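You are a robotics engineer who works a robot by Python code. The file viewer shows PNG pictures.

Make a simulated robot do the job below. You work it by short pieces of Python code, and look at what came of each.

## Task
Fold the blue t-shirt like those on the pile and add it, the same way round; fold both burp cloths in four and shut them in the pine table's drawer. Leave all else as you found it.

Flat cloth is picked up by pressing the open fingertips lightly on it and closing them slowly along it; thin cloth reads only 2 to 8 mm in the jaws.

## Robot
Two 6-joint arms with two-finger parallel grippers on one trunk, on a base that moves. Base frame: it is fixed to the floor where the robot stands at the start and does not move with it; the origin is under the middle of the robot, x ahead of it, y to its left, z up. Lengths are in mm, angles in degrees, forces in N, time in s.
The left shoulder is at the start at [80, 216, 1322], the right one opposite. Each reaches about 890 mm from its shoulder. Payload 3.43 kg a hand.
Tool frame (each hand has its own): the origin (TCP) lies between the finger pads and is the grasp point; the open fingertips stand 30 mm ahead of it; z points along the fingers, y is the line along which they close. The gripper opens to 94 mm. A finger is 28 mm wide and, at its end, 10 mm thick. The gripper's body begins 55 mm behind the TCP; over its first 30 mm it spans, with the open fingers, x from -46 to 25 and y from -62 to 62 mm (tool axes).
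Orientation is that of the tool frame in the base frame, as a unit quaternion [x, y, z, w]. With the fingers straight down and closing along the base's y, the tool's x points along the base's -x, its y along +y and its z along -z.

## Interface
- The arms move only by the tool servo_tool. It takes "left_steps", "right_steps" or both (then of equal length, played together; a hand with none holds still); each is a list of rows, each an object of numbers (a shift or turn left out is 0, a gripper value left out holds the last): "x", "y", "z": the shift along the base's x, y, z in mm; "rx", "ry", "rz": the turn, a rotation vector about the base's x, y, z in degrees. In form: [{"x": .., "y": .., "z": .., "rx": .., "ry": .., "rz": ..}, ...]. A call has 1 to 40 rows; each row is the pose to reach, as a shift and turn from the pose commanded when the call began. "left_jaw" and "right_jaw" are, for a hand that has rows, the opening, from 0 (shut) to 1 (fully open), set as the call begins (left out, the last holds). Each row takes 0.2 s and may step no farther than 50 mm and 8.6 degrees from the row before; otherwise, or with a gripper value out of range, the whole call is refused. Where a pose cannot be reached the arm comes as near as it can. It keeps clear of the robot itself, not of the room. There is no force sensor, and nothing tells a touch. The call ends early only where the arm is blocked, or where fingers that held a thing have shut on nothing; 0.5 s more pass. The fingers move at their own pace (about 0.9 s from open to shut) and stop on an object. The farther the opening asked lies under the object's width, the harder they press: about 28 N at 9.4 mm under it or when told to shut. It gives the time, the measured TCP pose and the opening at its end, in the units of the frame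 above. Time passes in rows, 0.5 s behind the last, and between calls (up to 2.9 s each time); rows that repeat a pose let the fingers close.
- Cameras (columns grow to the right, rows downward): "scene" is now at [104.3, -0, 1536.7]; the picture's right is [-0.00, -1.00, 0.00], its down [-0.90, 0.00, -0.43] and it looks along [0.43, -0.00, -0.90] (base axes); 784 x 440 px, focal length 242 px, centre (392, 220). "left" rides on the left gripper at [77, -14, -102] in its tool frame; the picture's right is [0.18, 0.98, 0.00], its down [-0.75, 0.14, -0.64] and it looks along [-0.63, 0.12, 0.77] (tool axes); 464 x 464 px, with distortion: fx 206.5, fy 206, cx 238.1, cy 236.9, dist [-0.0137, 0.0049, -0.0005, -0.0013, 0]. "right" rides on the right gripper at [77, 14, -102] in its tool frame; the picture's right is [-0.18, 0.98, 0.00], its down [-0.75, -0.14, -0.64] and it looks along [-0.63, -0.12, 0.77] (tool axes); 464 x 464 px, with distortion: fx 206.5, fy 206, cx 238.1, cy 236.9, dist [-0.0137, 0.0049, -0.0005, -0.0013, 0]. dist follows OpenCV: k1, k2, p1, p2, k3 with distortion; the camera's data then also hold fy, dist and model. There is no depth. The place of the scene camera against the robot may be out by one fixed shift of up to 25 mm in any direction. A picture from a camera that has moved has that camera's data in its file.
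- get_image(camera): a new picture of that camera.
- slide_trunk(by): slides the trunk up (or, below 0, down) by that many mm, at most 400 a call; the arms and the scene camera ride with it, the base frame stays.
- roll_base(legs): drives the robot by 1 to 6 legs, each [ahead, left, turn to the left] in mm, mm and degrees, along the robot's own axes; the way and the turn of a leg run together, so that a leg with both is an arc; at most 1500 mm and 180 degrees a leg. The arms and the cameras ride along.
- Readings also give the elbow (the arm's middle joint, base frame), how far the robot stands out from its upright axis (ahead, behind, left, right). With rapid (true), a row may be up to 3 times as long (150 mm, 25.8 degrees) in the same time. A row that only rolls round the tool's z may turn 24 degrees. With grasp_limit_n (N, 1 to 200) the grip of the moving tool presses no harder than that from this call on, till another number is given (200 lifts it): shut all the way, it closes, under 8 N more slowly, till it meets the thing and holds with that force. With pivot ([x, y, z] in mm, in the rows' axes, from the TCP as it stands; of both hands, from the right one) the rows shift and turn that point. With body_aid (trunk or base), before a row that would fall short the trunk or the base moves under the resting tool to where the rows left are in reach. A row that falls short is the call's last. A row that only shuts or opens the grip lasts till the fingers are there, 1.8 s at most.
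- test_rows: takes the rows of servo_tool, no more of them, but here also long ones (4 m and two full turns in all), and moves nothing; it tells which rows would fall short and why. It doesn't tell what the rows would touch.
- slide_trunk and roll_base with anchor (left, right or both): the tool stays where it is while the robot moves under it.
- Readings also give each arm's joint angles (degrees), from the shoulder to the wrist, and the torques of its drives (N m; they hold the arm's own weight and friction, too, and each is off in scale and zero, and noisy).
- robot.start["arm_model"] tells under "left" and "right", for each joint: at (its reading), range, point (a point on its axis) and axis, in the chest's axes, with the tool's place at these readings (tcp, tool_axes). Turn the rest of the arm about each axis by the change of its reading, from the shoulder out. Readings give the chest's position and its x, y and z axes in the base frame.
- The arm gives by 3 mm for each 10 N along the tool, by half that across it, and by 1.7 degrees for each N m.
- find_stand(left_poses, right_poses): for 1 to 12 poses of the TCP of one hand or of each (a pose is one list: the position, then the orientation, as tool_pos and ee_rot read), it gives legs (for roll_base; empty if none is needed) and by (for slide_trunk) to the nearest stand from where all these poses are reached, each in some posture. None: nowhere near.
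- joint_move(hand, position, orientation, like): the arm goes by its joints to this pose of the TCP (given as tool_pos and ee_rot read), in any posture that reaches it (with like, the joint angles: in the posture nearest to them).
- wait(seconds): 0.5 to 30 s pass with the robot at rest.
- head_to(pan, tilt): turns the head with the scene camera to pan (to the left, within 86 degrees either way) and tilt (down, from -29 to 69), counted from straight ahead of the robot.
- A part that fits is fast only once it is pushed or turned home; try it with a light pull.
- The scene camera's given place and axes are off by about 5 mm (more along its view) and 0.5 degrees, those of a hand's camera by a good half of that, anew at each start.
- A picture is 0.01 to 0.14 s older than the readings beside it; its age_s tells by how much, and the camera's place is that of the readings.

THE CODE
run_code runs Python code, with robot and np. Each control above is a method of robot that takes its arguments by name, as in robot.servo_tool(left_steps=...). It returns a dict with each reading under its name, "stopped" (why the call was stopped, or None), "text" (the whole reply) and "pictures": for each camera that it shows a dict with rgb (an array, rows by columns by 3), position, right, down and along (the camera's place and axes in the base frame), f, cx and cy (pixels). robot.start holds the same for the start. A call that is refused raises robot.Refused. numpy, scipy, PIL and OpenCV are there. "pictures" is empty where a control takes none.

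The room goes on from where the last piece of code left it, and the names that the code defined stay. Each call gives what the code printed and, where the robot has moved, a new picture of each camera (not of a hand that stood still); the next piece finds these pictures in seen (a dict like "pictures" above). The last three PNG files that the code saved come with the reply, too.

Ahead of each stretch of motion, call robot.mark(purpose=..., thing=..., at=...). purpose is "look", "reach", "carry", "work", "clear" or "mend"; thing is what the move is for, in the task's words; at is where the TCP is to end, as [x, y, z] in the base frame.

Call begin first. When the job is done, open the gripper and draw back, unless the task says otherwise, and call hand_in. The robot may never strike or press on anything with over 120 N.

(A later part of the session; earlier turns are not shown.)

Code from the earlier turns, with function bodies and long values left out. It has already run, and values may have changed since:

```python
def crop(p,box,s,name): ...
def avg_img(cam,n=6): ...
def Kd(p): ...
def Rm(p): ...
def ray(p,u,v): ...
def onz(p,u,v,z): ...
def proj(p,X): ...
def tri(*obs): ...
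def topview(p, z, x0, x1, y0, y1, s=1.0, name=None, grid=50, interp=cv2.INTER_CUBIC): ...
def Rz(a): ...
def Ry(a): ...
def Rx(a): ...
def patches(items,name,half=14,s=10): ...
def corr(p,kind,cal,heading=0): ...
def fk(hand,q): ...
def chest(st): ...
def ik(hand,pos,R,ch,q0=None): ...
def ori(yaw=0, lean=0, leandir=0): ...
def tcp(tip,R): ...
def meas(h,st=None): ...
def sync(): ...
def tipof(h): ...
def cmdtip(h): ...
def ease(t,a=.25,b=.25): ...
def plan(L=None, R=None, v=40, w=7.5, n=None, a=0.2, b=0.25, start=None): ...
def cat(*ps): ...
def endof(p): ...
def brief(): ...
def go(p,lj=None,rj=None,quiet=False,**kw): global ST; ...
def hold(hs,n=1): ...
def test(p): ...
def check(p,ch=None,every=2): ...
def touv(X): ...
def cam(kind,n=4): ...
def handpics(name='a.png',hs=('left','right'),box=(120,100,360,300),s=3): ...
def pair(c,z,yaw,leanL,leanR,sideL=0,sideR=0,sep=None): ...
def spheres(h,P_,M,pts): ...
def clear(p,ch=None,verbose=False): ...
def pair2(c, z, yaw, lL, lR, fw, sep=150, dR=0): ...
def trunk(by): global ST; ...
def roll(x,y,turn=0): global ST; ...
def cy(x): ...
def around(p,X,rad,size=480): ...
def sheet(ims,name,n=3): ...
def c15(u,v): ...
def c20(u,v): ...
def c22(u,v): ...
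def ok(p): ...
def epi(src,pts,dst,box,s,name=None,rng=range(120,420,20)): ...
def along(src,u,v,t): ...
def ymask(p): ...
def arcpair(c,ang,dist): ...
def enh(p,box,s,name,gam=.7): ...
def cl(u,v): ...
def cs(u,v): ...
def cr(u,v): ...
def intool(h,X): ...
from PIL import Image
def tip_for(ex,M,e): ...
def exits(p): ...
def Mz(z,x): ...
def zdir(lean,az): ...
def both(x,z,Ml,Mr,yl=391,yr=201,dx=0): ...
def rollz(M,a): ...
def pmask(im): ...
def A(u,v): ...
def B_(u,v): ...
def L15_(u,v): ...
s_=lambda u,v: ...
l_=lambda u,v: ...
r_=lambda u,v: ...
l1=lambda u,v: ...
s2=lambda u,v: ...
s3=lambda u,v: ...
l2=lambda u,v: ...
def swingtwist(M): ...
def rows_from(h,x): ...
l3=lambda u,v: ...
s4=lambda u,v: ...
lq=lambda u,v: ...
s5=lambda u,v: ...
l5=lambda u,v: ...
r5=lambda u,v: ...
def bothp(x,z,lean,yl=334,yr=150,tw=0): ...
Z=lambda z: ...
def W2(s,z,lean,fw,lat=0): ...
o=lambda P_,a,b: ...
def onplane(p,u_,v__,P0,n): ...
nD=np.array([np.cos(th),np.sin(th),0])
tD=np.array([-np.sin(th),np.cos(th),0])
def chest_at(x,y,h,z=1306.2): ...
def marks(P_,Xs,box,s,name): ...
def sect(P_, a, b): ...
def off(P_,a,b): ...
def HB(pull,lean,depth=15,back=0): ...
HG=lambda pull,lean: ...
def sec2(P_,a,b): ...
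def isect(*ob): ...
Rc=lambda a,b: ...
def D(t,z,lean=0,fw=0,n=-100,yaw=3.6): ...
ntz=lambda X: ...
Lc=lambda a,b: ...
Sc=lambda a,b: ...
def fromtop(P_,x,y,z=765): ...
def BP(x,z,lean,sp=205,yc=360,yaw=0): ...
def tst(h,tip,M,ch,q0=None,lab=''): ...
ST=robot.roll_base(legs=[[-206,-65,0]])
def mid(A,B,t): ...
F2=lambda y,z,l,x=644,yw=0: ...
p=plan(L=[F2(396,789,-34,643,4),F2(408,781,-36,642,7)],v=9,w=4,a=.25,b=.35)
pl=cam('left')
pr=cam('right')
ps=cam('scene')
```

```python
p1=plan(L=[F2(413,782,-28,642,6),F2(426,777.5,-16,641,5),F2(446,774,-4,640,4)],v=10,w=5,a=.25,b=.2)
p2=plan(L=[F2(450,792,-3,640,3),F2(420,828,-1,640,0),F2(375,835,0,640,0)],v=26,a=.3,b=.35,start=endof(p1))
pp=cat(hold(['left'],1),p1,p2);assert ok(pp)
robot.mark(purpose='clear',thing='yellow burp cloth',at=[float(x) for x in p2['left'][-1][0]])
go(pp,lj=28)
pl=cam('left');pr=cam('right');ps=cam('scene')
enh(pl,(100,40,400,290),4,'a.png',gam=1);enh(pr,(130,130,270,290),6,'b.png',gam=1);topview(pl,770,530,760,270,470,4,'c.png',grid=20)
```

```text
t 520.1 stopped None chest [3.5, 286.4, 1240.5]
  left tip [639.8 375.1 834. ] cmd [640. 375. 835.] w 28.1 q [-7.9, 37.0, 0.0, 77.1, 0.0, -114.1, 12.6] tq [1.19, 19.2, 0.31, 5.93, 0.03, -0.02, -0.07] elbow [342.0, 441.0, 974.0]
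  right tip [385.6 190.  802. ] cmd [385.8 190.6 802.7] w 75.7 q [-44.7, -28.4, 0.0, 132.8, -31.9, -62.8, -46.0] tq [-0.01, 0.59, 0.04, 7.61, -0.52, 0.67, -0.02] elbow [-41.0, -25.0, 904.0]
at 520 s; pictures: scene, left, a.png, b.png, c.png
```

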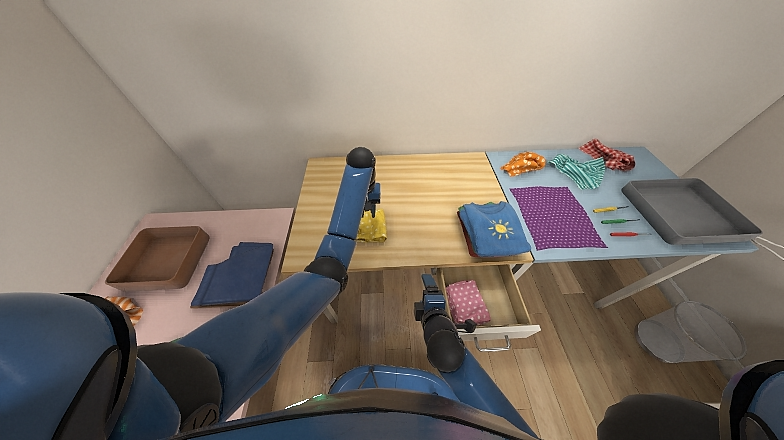

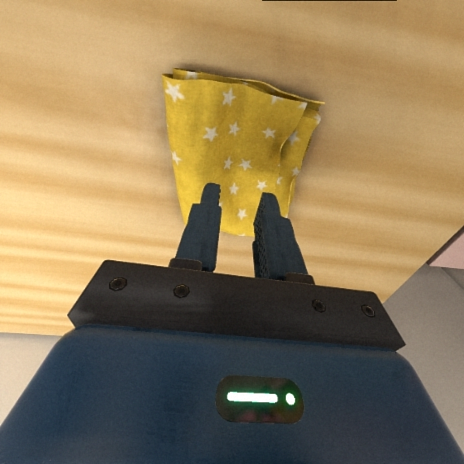

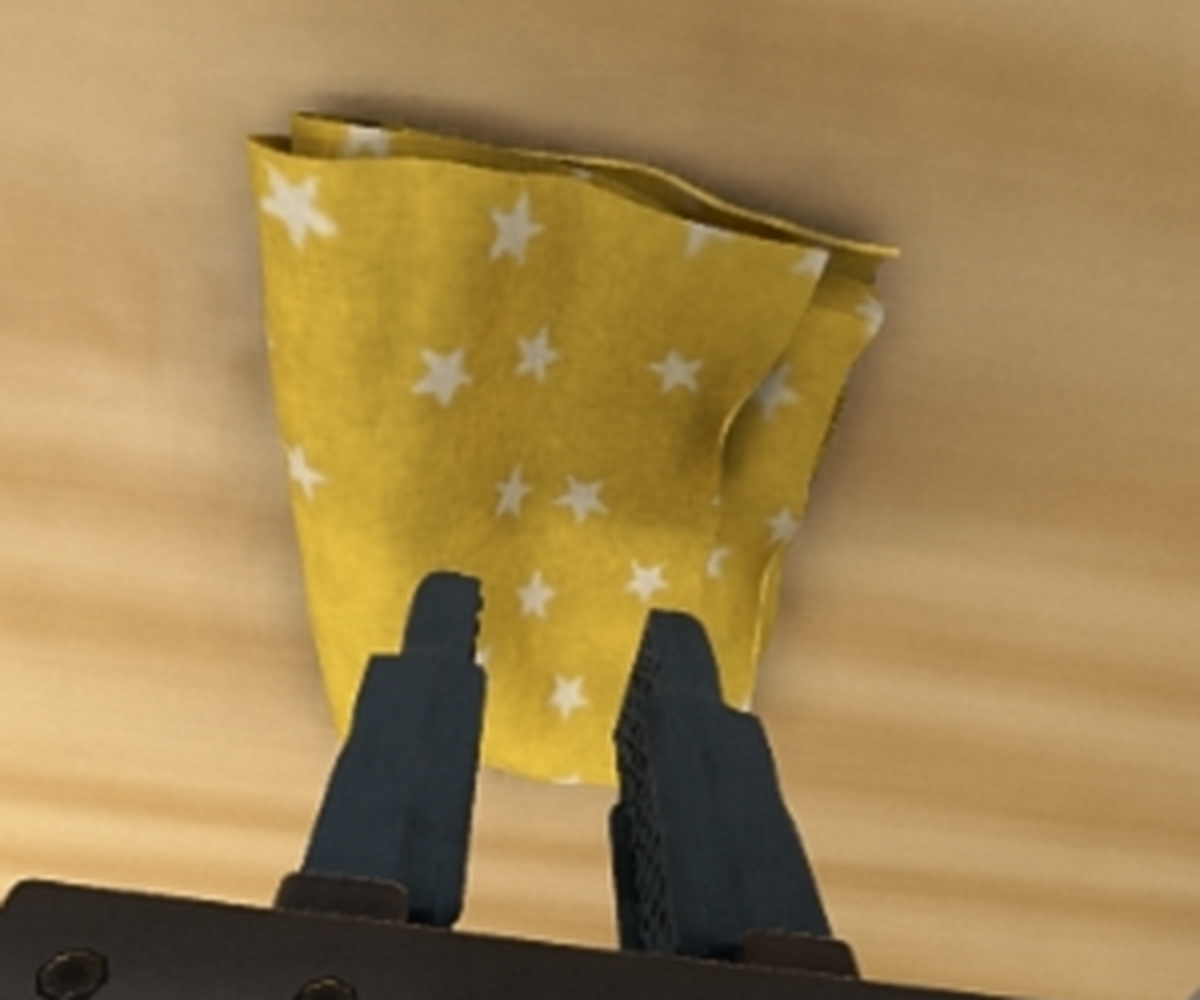

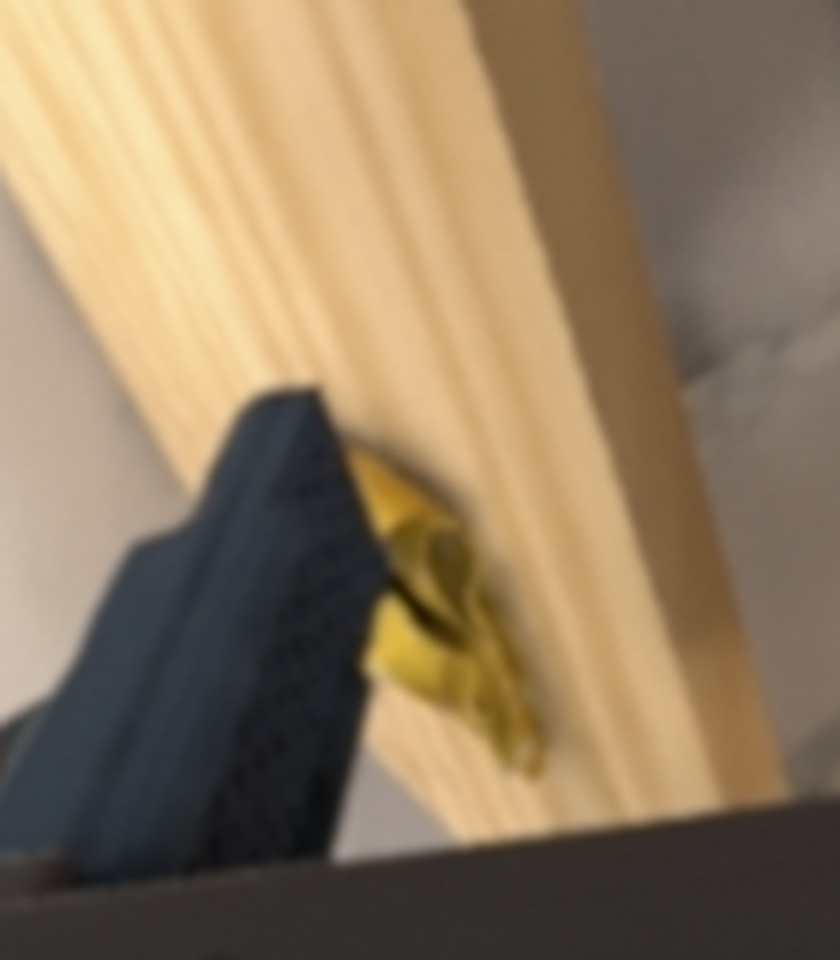

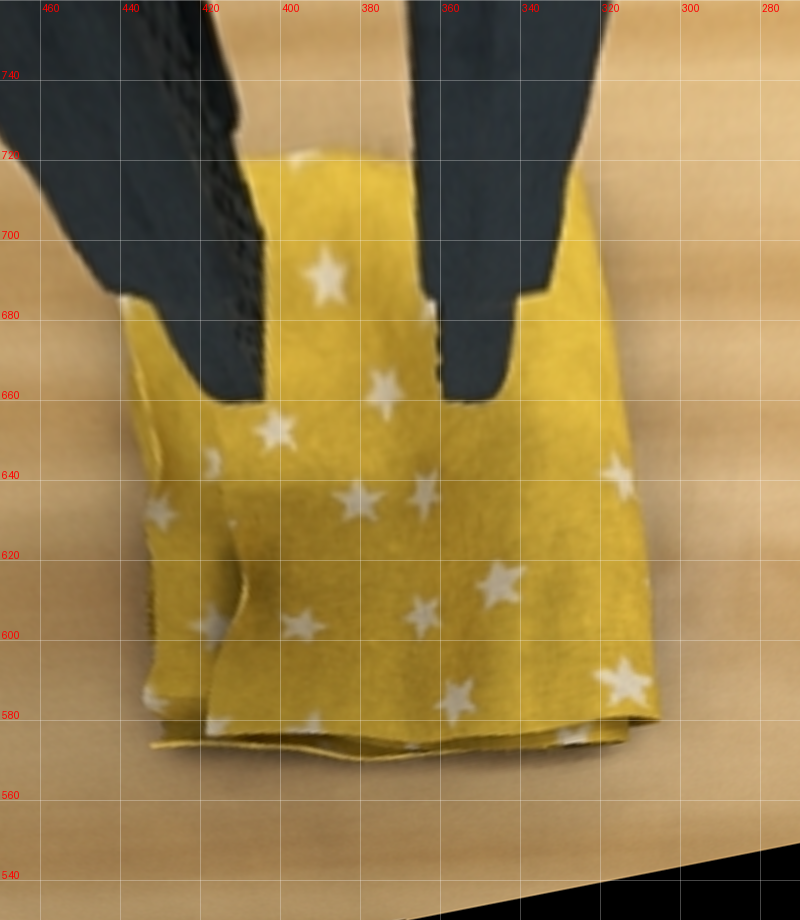

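```python
M5=ori(5,0,0)
p=plan(L=[((644,381,797),ori(3,0,0)),((645.5,392,774),M5),((645.5,393.5,765.5),M5)],v=13,a=.2,b=.45);assert ok(p)
robot.mark(purpose='reach',thing='folded yellow burp cloth',at=[645.5,393.5,795.5])
go(p)
pl=cam('left');pr=cam('right');Lp0=pl
enh(pl,(100,60,370,290),4,'a.png',gam=1);enh(pr,(130,130,270,290),6,'b.png',gam=1);topview(pl,768,530,760,270,470,4,'c.png',grid=20)
```

```text
t 522.2 stopped None chest [3.1, 286.5, 1240.6]
  left tip [645.4 393.2 765.4] cmd [645.5 393.5 765.5] w 28.1 q [-6.0, 34.8, 0.0, 68.3, 0.0, -103.2, 15.7] tq [0.31, 17.99, 0.54, 5.61, -0.07, -0.08, -0.01] elbow [334.0, 452.0, 964.0]
  right tip [385.4 190.  802.1] cmd [385.8 190.6 802.7] w 75.7 q [-44.7, -28.4, 0.0, 132.8, -31.9, -62.8, -46.0] tq [-0.14, 0.62, 0.24, 7.62, -0.56, 0.66, 0.03] elbow [-41.0, -25.0, 904.0]
at 522 s; pictures: scene, left, a.png, b.png, c.png
```

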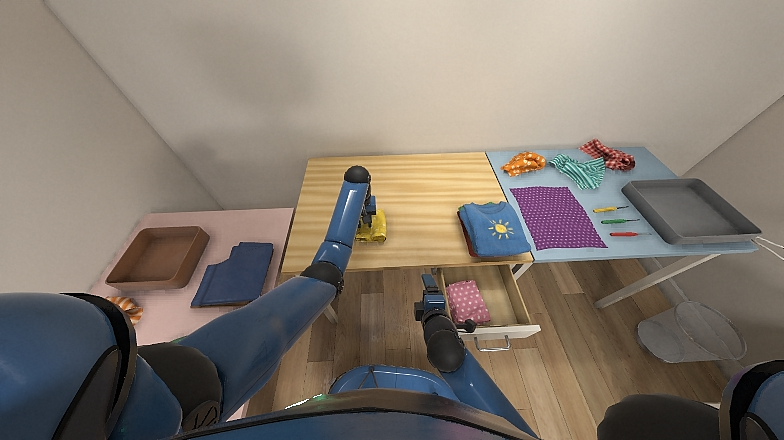

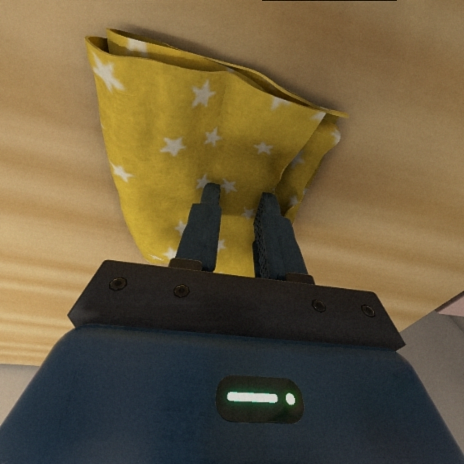

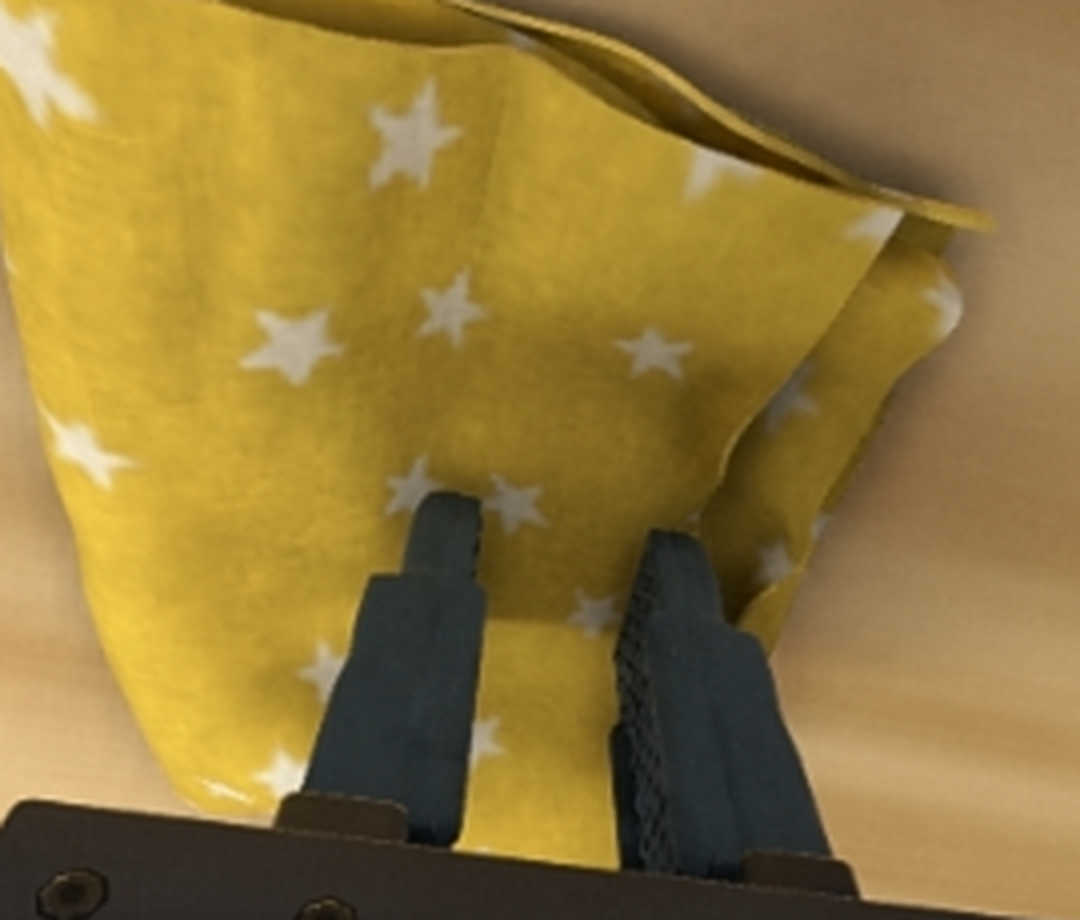

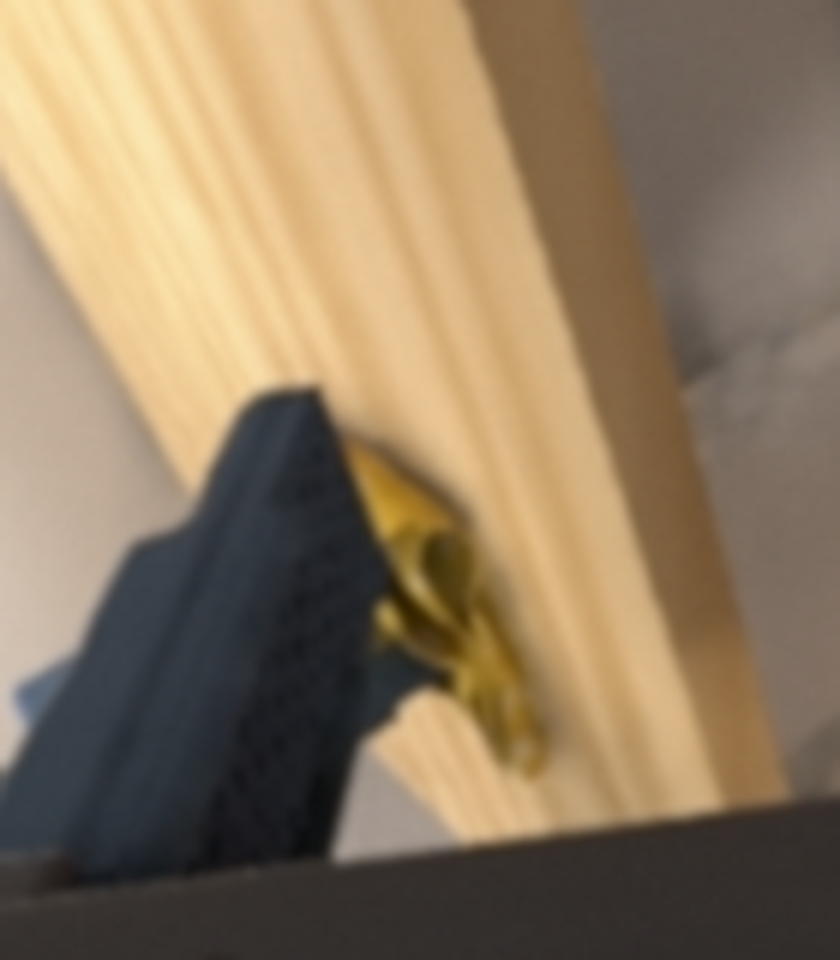

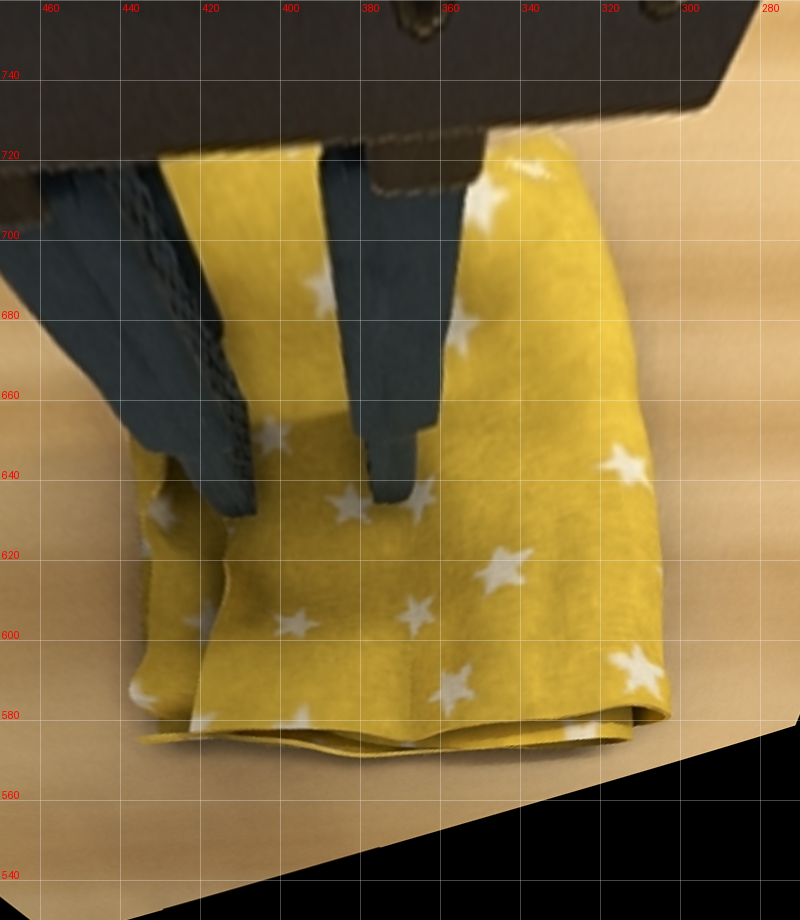

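```python
robot.mark(purpose='carry',thing='folded yellow burp cloth: slide it to the table edge',at=[520,262,793.5])
p=plan(L=[((645,393.5,763.4),M5),((622,388,763.4),ori(-8,0,0))],v=7,w=4,a=.3,b=.2);assert ok(p)
p=cat({'left':[(tcp((645.5,393.5,763.4),M5),M5)]},p)
go(p)
pl=cam('left');pr=cam('right')
I=Image.new('RGB',(1800,780))
I.paste(Image.fromarray(Lp0['rgb']).crop((70,20,370,280)).resize((900,780),Image.BICUBIC),(0,0));I.paste(Image.fromarray(pl['rgb']).crop((70,20,370,280)).resize((900,780),Image.BICUBIC),(900,0));I.save('a.png')
```

```text
t 523.6 stopped None chest [2.8, 286.6, 1240.5]
  left tip [622.9 388.4 764.6] cmd [622.  388.  763.4] w 28.1 q [-7.0, 30.8, 0.0, 75.0, -0.3, -105.8, 3.9] tq [-0.13, 14.86, 0.32, 5.02, 0.24, -0.4, 0.0] elbow [313.0, 451.0, 949.0]
  right tip [385.2 190.1 802.1] cmd [385.8 190.6 802.7] w 75.7 q [-44.7, -28.4, 0.0, 132.8, -31.9, -62.8, -46.0] tq [-0.28, 0.77, 0.1, 7.71, -0.61, 0.59, 0.01] elbow [-41.0, -25.0, 904.0]
at 524 s; pictures: scene, left, a.png
```

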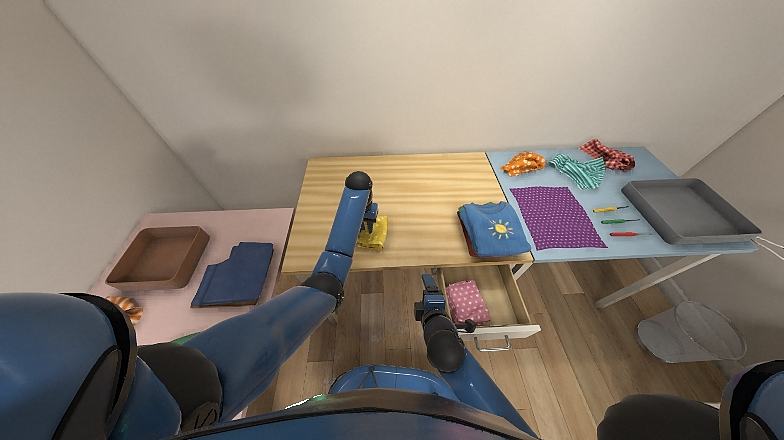

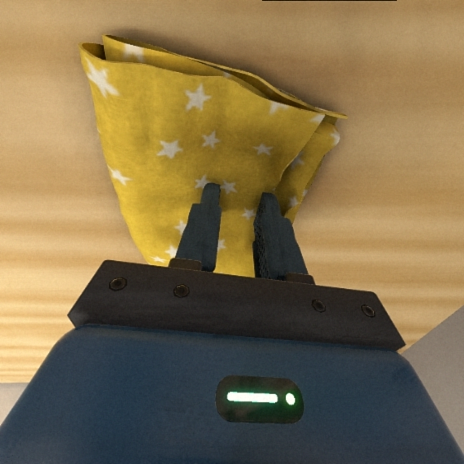

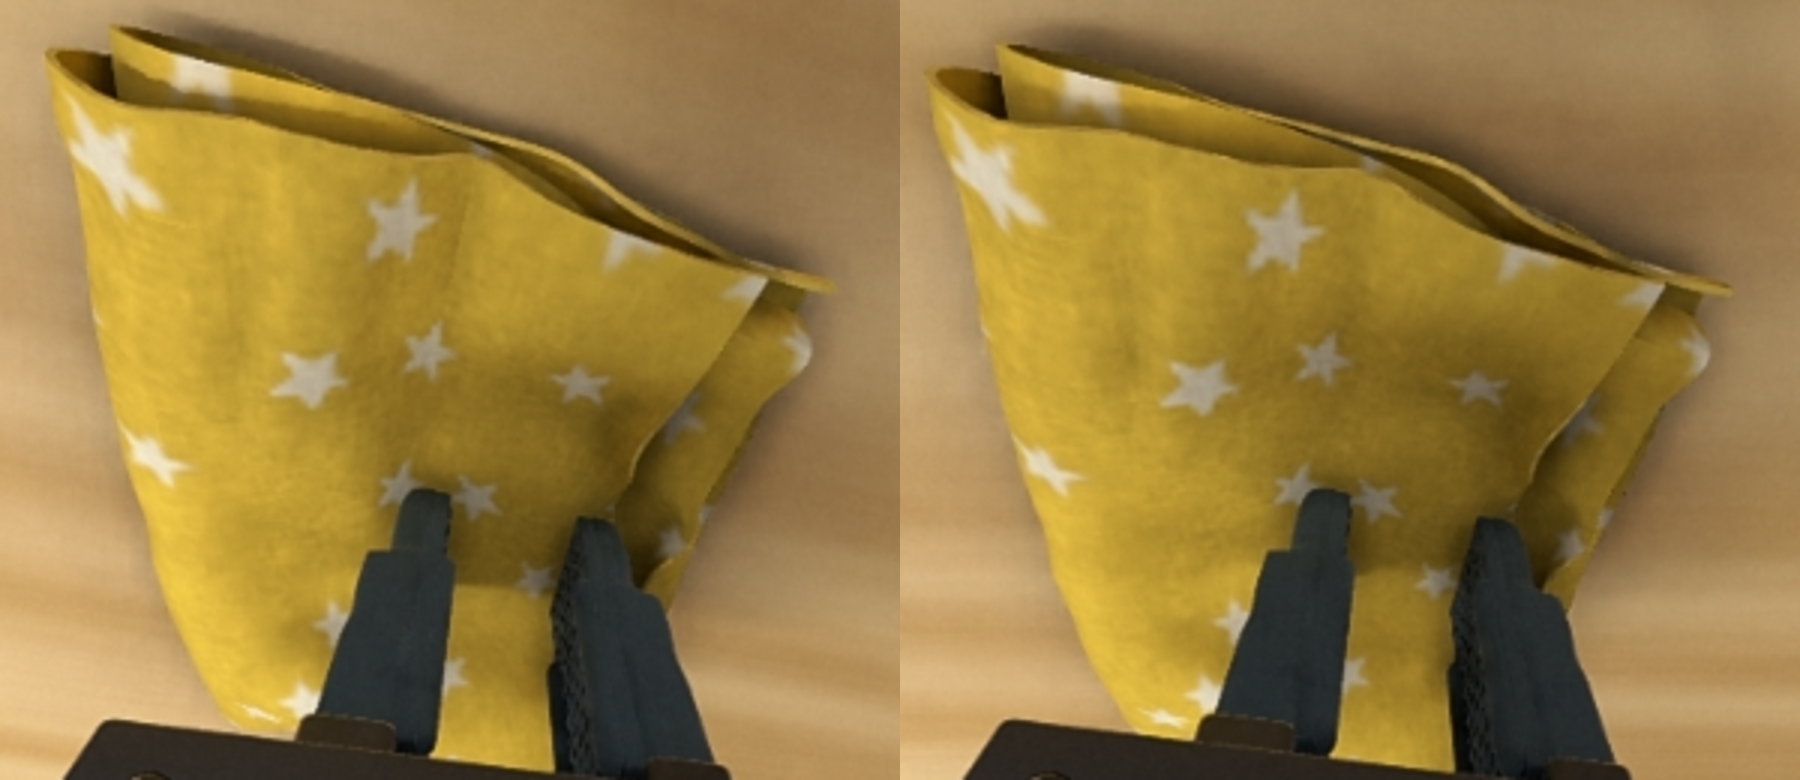

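```python
pr=cam('right');ps=cam('scene')
ex=lambda y:452+(645-y)*50/825
marks(pr,[(ex(y),y,761) for y in range(60,460,40)]+[(ex(y),y,735) for y in range(60,460,80)],(150,0,330,280),4,'a.png')
marks(ps,[(ex(y),y,761) for y in range(-160,640,80)],(270,200,560,370),4,'b.png')
YP=255
MG=ori(93.6,68,3.6);print(MG)
E0=np.array([ex(YP),YP,0])
p=plan(L=[((585,362,763.4),ori(-34,0,0)),((548,312,763.4),ori(-64,0,0)),(E0+42*nD+Z(763.4),ori(-86.4,0,0))],
       R=[((388,205,795),ori(91,57,3.6)),((392,230,783),ori(93,63,3.6)),(E0-72*nD+Z(775),MG)],v=14,w=6,a=.15,b=.25)
print(len(p['left']));clear(p);check(p,every=5);print(ok(p))
```

```text
[[ 0.1 -0.4  0.9]
 [-1.  -0.   0.1]
 [-0.  -0.9 -0.4]]
18
arm gap [165, 162, 157, 149, 141, 133, 124, 114, 104, 93, 83, 74, 64, 55, 49, 44, 41, 40]
over table [81, 81, 81, 81, 81, 81, 81, 81, 81, 81, 81, 81, 81, 81, 81, 81, 81, 81]
left 0 [620. 387. 793.] q [  -7.   31.    0.   75.    0. -106.    3.] err 0.0 elbow [311. 451. 948.]
left 5 [584. 361. 793.] q [ -11.   26.    0.   83.    0. -109.  -19.] err 0.0 elbow [283. 444. 930.]
left 10 [549. 313. 793.] q [ -17.   23.    0.   88.    0. -111.  -41.] err 0.0 elbow [261. 430. 921.]
left 15 [520. 263. 793.] q [ -24.   22.    0.   89.    0. -111.  -55.] err 0.0 elbow [249. 413. 919.]
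left 17 [518. 258. 793.] q [ -25.   22.    0.   89.    0. -111.  -57.] err 0.0 elbow [248. 411. 919.]
right 0 [362. 190. 821.] q [-45. -28.   0. 133. -32. -63. -46.] err 0.0 elbow [-41. -24. 904.]
right 5 [363. 204. 811.] q [-50. -28.   0. 128. -41. -58. -37.] err 0.0 elbow [-33. -34. 904.]
right 10 [365. 228. 797.] q [-57. -26.   0. 121. -53. -57. -26.] err 0.0 elbow [-14. -35. 900.]
right 15 [375. 247. 787.] q [-59. -23.   0. 115. -61. -55. -19.] err 0.0 elbow [  1. -25. 893.]
right 17 [376. 249. 786.] q [-59. -23.   0. 114. -62. -55. -18.] err 0.0 elbow [  3. -23. 893.]
True
at 524 s; pictures: scene, a.png, b.png
```

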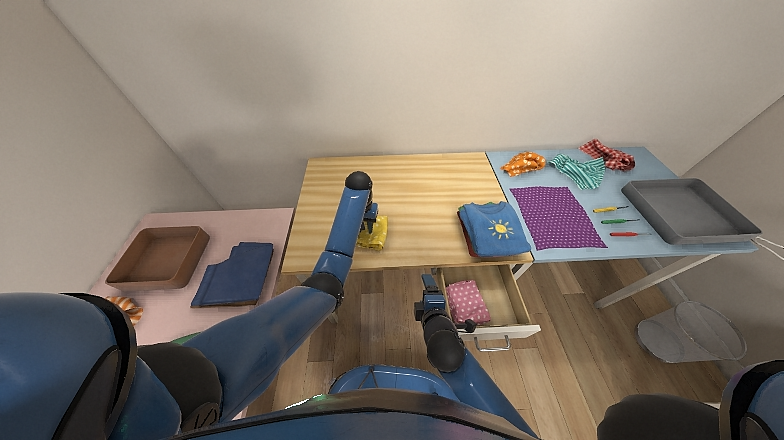

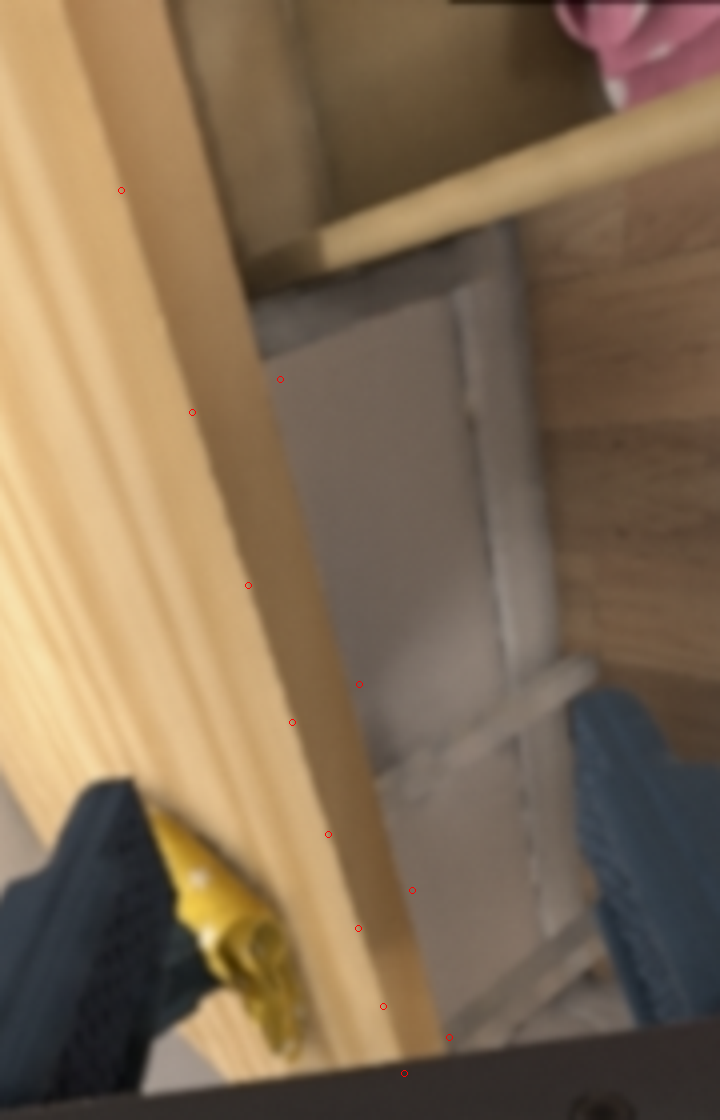

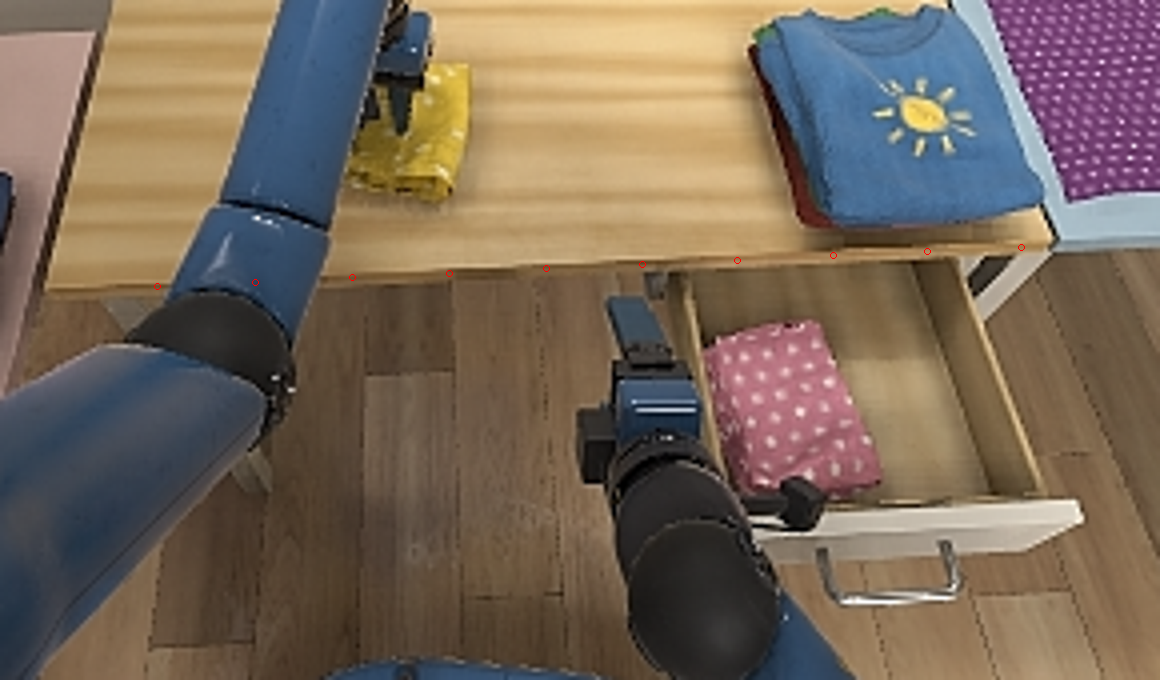

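```python
MG=ori(93.6,74,3.6)
def pairs(pL,pR,k=4):
    ch=chest(ST);S={}
    for h,(tp,M) in(('left',pL),('right',pR)):
        q,e,pts=ik(h,tcp(tp,M),M,ch,ST[h+'_joint angles']);S[h]=spheres(h,tcp(tp,M),M,pts);print(h,np.round(q),round(e,1),np.round(pts[3]),np.round(pts[5]))
    A,B=S['left'],S['right'];d=np.linalg.norm(A[:,None,:3]-B[None,:,:3],axis=2)-A[:,None,3]-B[None,:,3]
    for f in np.argsort(d.ravel())[:k]:
        i,j=np.unravel_index(f,d.shape);print(round(d[i,j]),i,np.round(A[i]),j,np.round(B[j]))
LE=(E0+43*nD+Z(763.4),ori(-86.4,0,0))
pairs(LE,(E0-72*nD+Z(775),MG));pairs(LE,(E0-7*nD+Z(767),MG),10)
```

```text
left [ -25.   22.    0.   89.    0. -111.  -57.] 0.0 [249. 410. 919.] [519. 258. 998.]
right [-61. -23.   0. 110. -72. -54.  -8.] 0.0 [  4. -26. 893.] [178. 236. 840.]
48 10 [343. 357. 921.  48.] 22 [318. 273. 845.  20.]
54 11 [343. 357. 921.  42.] 22 [318. 273. 845.  20.]
62 12 [372. 341. 934.  42.] 22 [318. 273. 845.  20.]
65 10 [343. 357. 921.  48.] 23 [312. 273. 824.  20.]
left [ -25.   22.    0.   89.    0. -111.  -57.] 0.0 [249. 410. 919.] [519. 258. 998.]
right [-49. -16.   0. 104. -69. -42. -14.] 0.0 [ 18.  19. 882.] [243. 240. 832.]
32 39 [519. 258. 777.  16.] 39 [455. 254. 771.  16.]
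36 38 [519. 258. 794.  16.] 39 [455. 254. 771.  16.]
43 37 [519. 258. 810.  16.] 39 [455. 254. 771.  16.]
47 39 [519. 258. 777.  16.] 38 [439. 253. 775.  16.]
49 38 [519. 258. 794.  16.] 38 [439. 253. 775.  16.]
53 36 [519. 258. 827.  16.] 39 [455. 254. 771.  16.]
55 12 [372. 341. 934.  42.] 22 [383. 277. 837.  20.]
55 37 [519. 258. 810.  16.] 38 [439. 253. 775.  16.]
55 10 [343. 357. 921.  48.] 22 [383. 277. 837.  20.]
55 27 [474. 262. 863.  20.] 27 [385. 242. 837.  20.]
at 524 s; pictures: none, as the robot has not moved
```

```python
p=plan(L=[((585,362,763.4),ori(-34,0,0)),((549,312,763.4),ori(-64,0,0)),LE],
       R=[((388,205,795),ori(91,59,3.6)),((392,230,783),ori(93,67,3.6)),(E0-72*nD+Z(774),MG)],v=14,w=6,a=.15,b=.25)
assert ok(p)
go(p,rj=64)
pl=cam('left');pr=cam('right');ps=cam('scene')
enh(pl,(60,10,380,290),3,'a.png',gam=1);enh(pr,(120,60,360,290),5,'b.png',gam=1);enh(ps,(350,210,470,320),8,'c.png',gam=1)
```

```text
t 527.7 stopped None chest [3.1, 286.7, 1240.5]
  left tip [519.  258.  764.6] cmd [518.6 257.7 763.4] w 28.1 q [-24.9, 22.0, 0.0, 89.3, -0.1, -110.9, -56.5] tq [0.72, 13.0, 0.69, 5.03, 0.28, 0.03, 0.01] elbow [248.0, 411.0, 919.0]
  right tip [403.7 250.2 773.7] cmd [403.8 250.5 774. ] w 64.0 q [-61.0, -23.6, 0.0, 110.4, -72.2, -53.3, -8.0] tq [-0.1, 1.71, 0.02, 7.82, -0.87, 0.1, -0.02] elbow [4.0, -27.0, 894.0]
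at 528 s; pictures: scene, right, left, a.png, b.png, c.png
```

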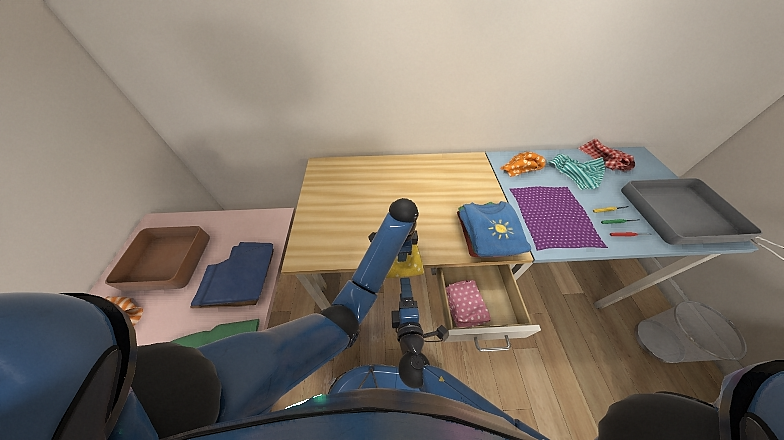

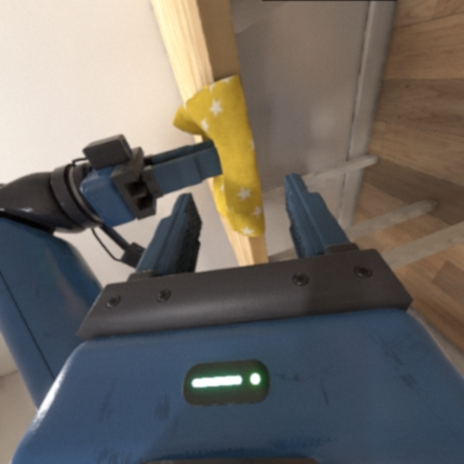

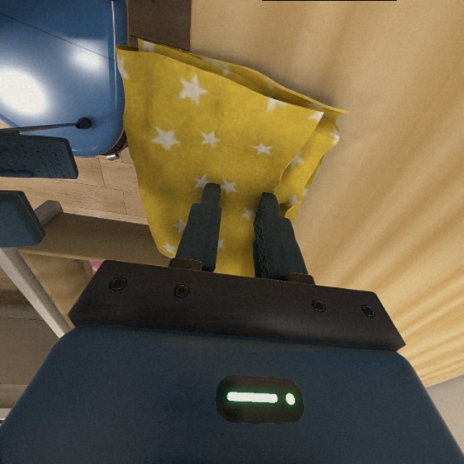

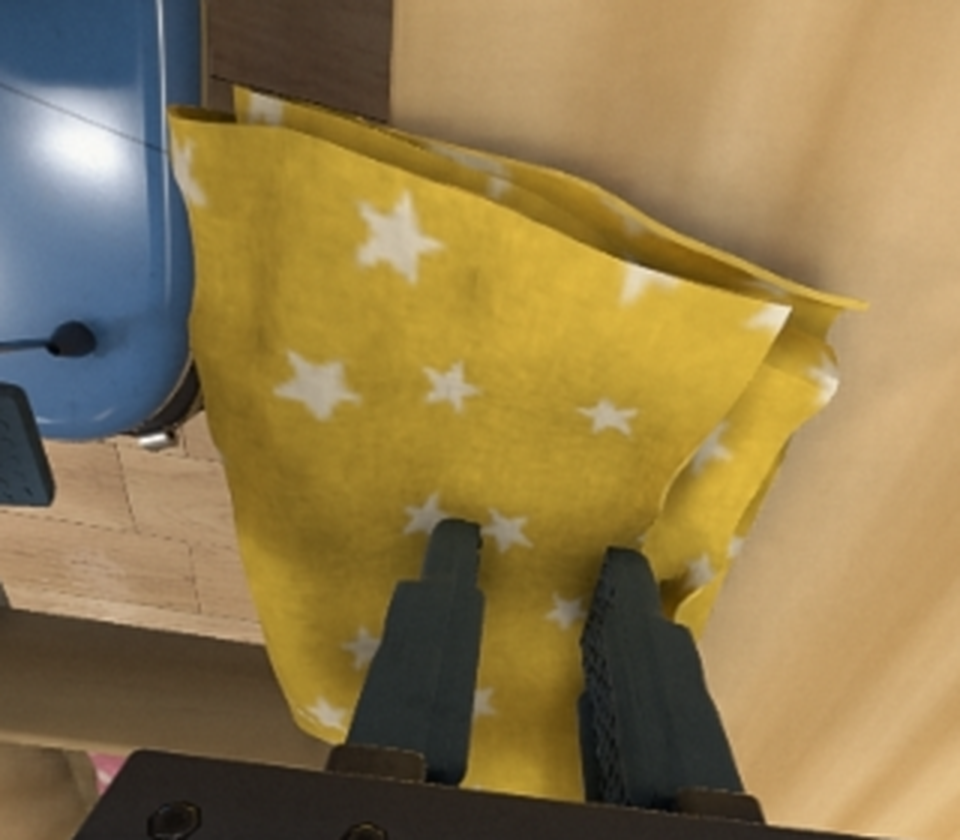

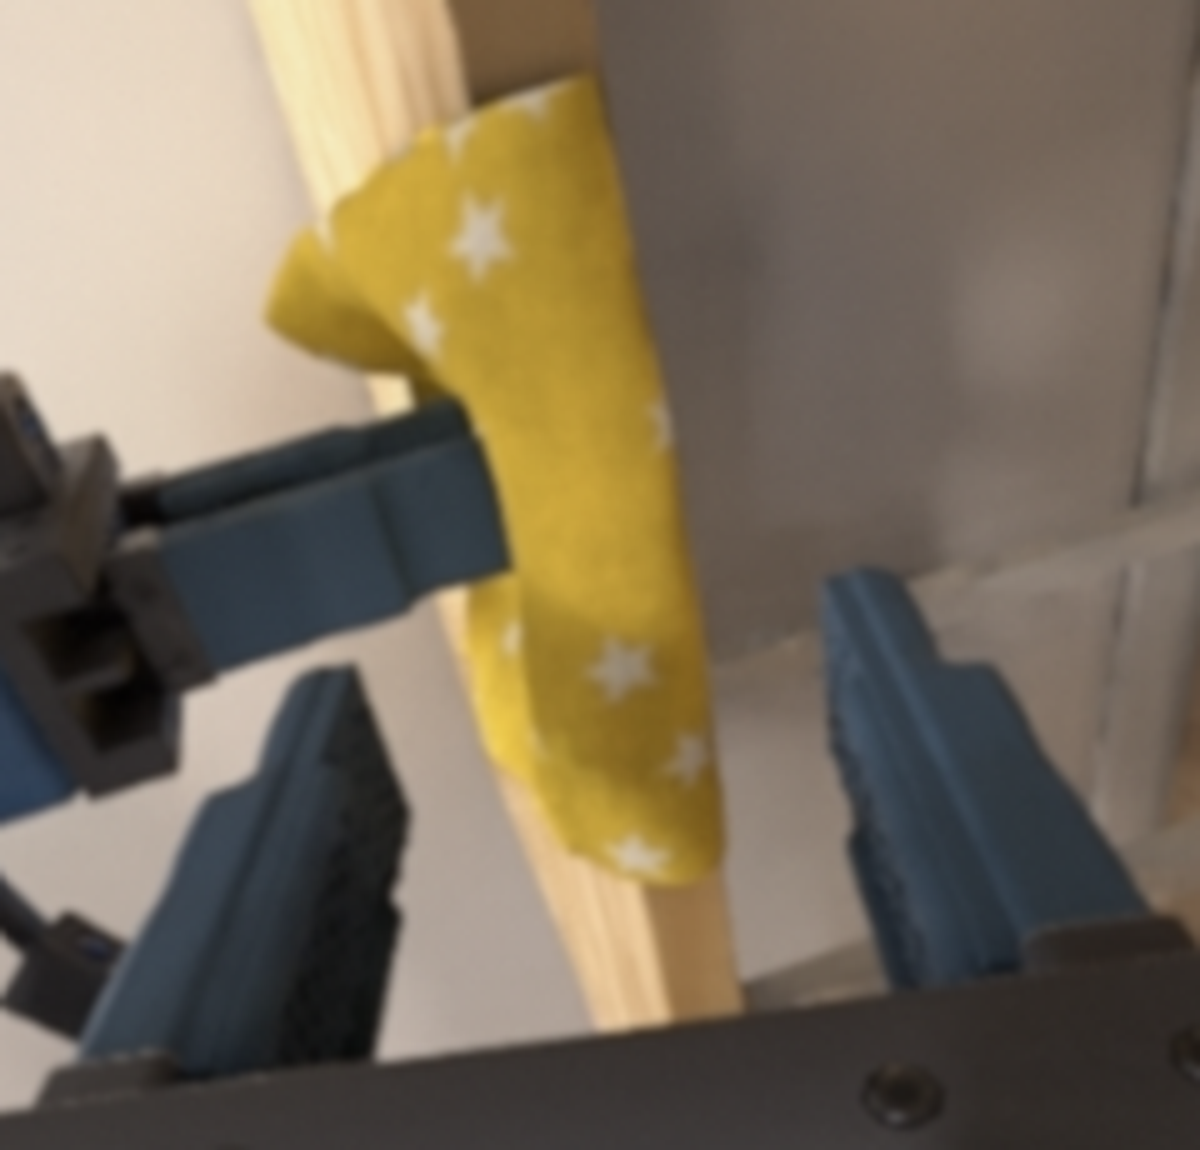

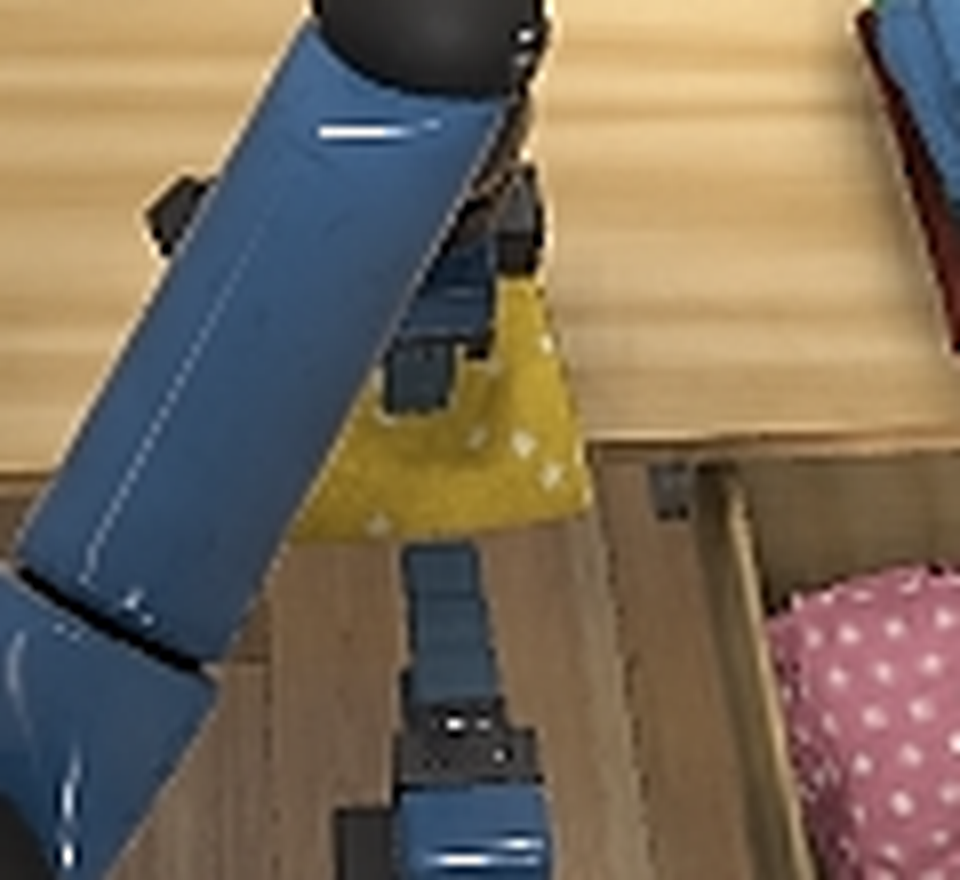

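```python
def onx(p,u,v,x):
    o,r=ray(p,u,v);return o+r*(x-o[0])/r[0]
for uv in[(116,46),(124,110),(137,170),(148,225),(160,252)]: print('spine',onz(pl,*uv,760))
for uv in[(238,75),(247,110),(255,150),(261,190),(264,228)]: print('low',onx(pr,*uv,445))
for uv in[(206,86),(217,160),(224,190)]: print('top',onx(pr,*uv,465))
print('inner spine',onz(pl,138,39,762))
print(tri((pl,193,89),(pr,244,193)),tri((pl,165,139),(pr,244,193)),tri((pl,167,247),(pr,216,107.5)))
GP=(E0-6*nD+1*tD+Z(765),MG)
pts=[]
for s in(-32,32):
    for d in(0,20,40):
        for w_ in(-14,14): pts.append(GP[0]+MG@np.array([w_,s,-d]))
print(np.round(pts))
marks(pr,pts,(120,60,360,290),5,'b.png');marks(pl,pts,(20,10,380,290),3,'a.png')
```

```text
spine [441.1 322.2 760. ]
spine [442.4 295.  760. ]
spine [447.9 260.2 760. ]
spine [454.3 214.  760. ]
spine [464.4 184.7 760. ]
low [445.  183.4 749.4]
low [445.  204.6 746.4]
low [445.  234.6 744. ]
low [445.  273.4 742.8]
low [445.  321.9 744.3]
top [465.  187.  768.8]
top [465.  241.7 774.4]
top [465.  273.  774.9]
inner spine [452.1 327.5 762. ]
(array([482.4, 305.5, 750. ]), [9.4, 9.4]) (array([464.3, 283.3, 755.3]), [0.2, 0.2]) (array([471.2, 201.3, 765.5]), [2.2, 2.2])
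[[478. 270. 796.]
 [479. 242. 796.]
 [458. 269. 801.]
 [460. 241. 801.]
 [439. 268. 807.]
 [441. 240. 807.]
 [460. 269. 734.]
 [462. 241. 734.]
 [441. 268. 740.]
 [442. 240. 740.]
 [422. 267. 745.]
 [423. 239. 745.]]
at 528 s; pictures: b.png, a.png
```

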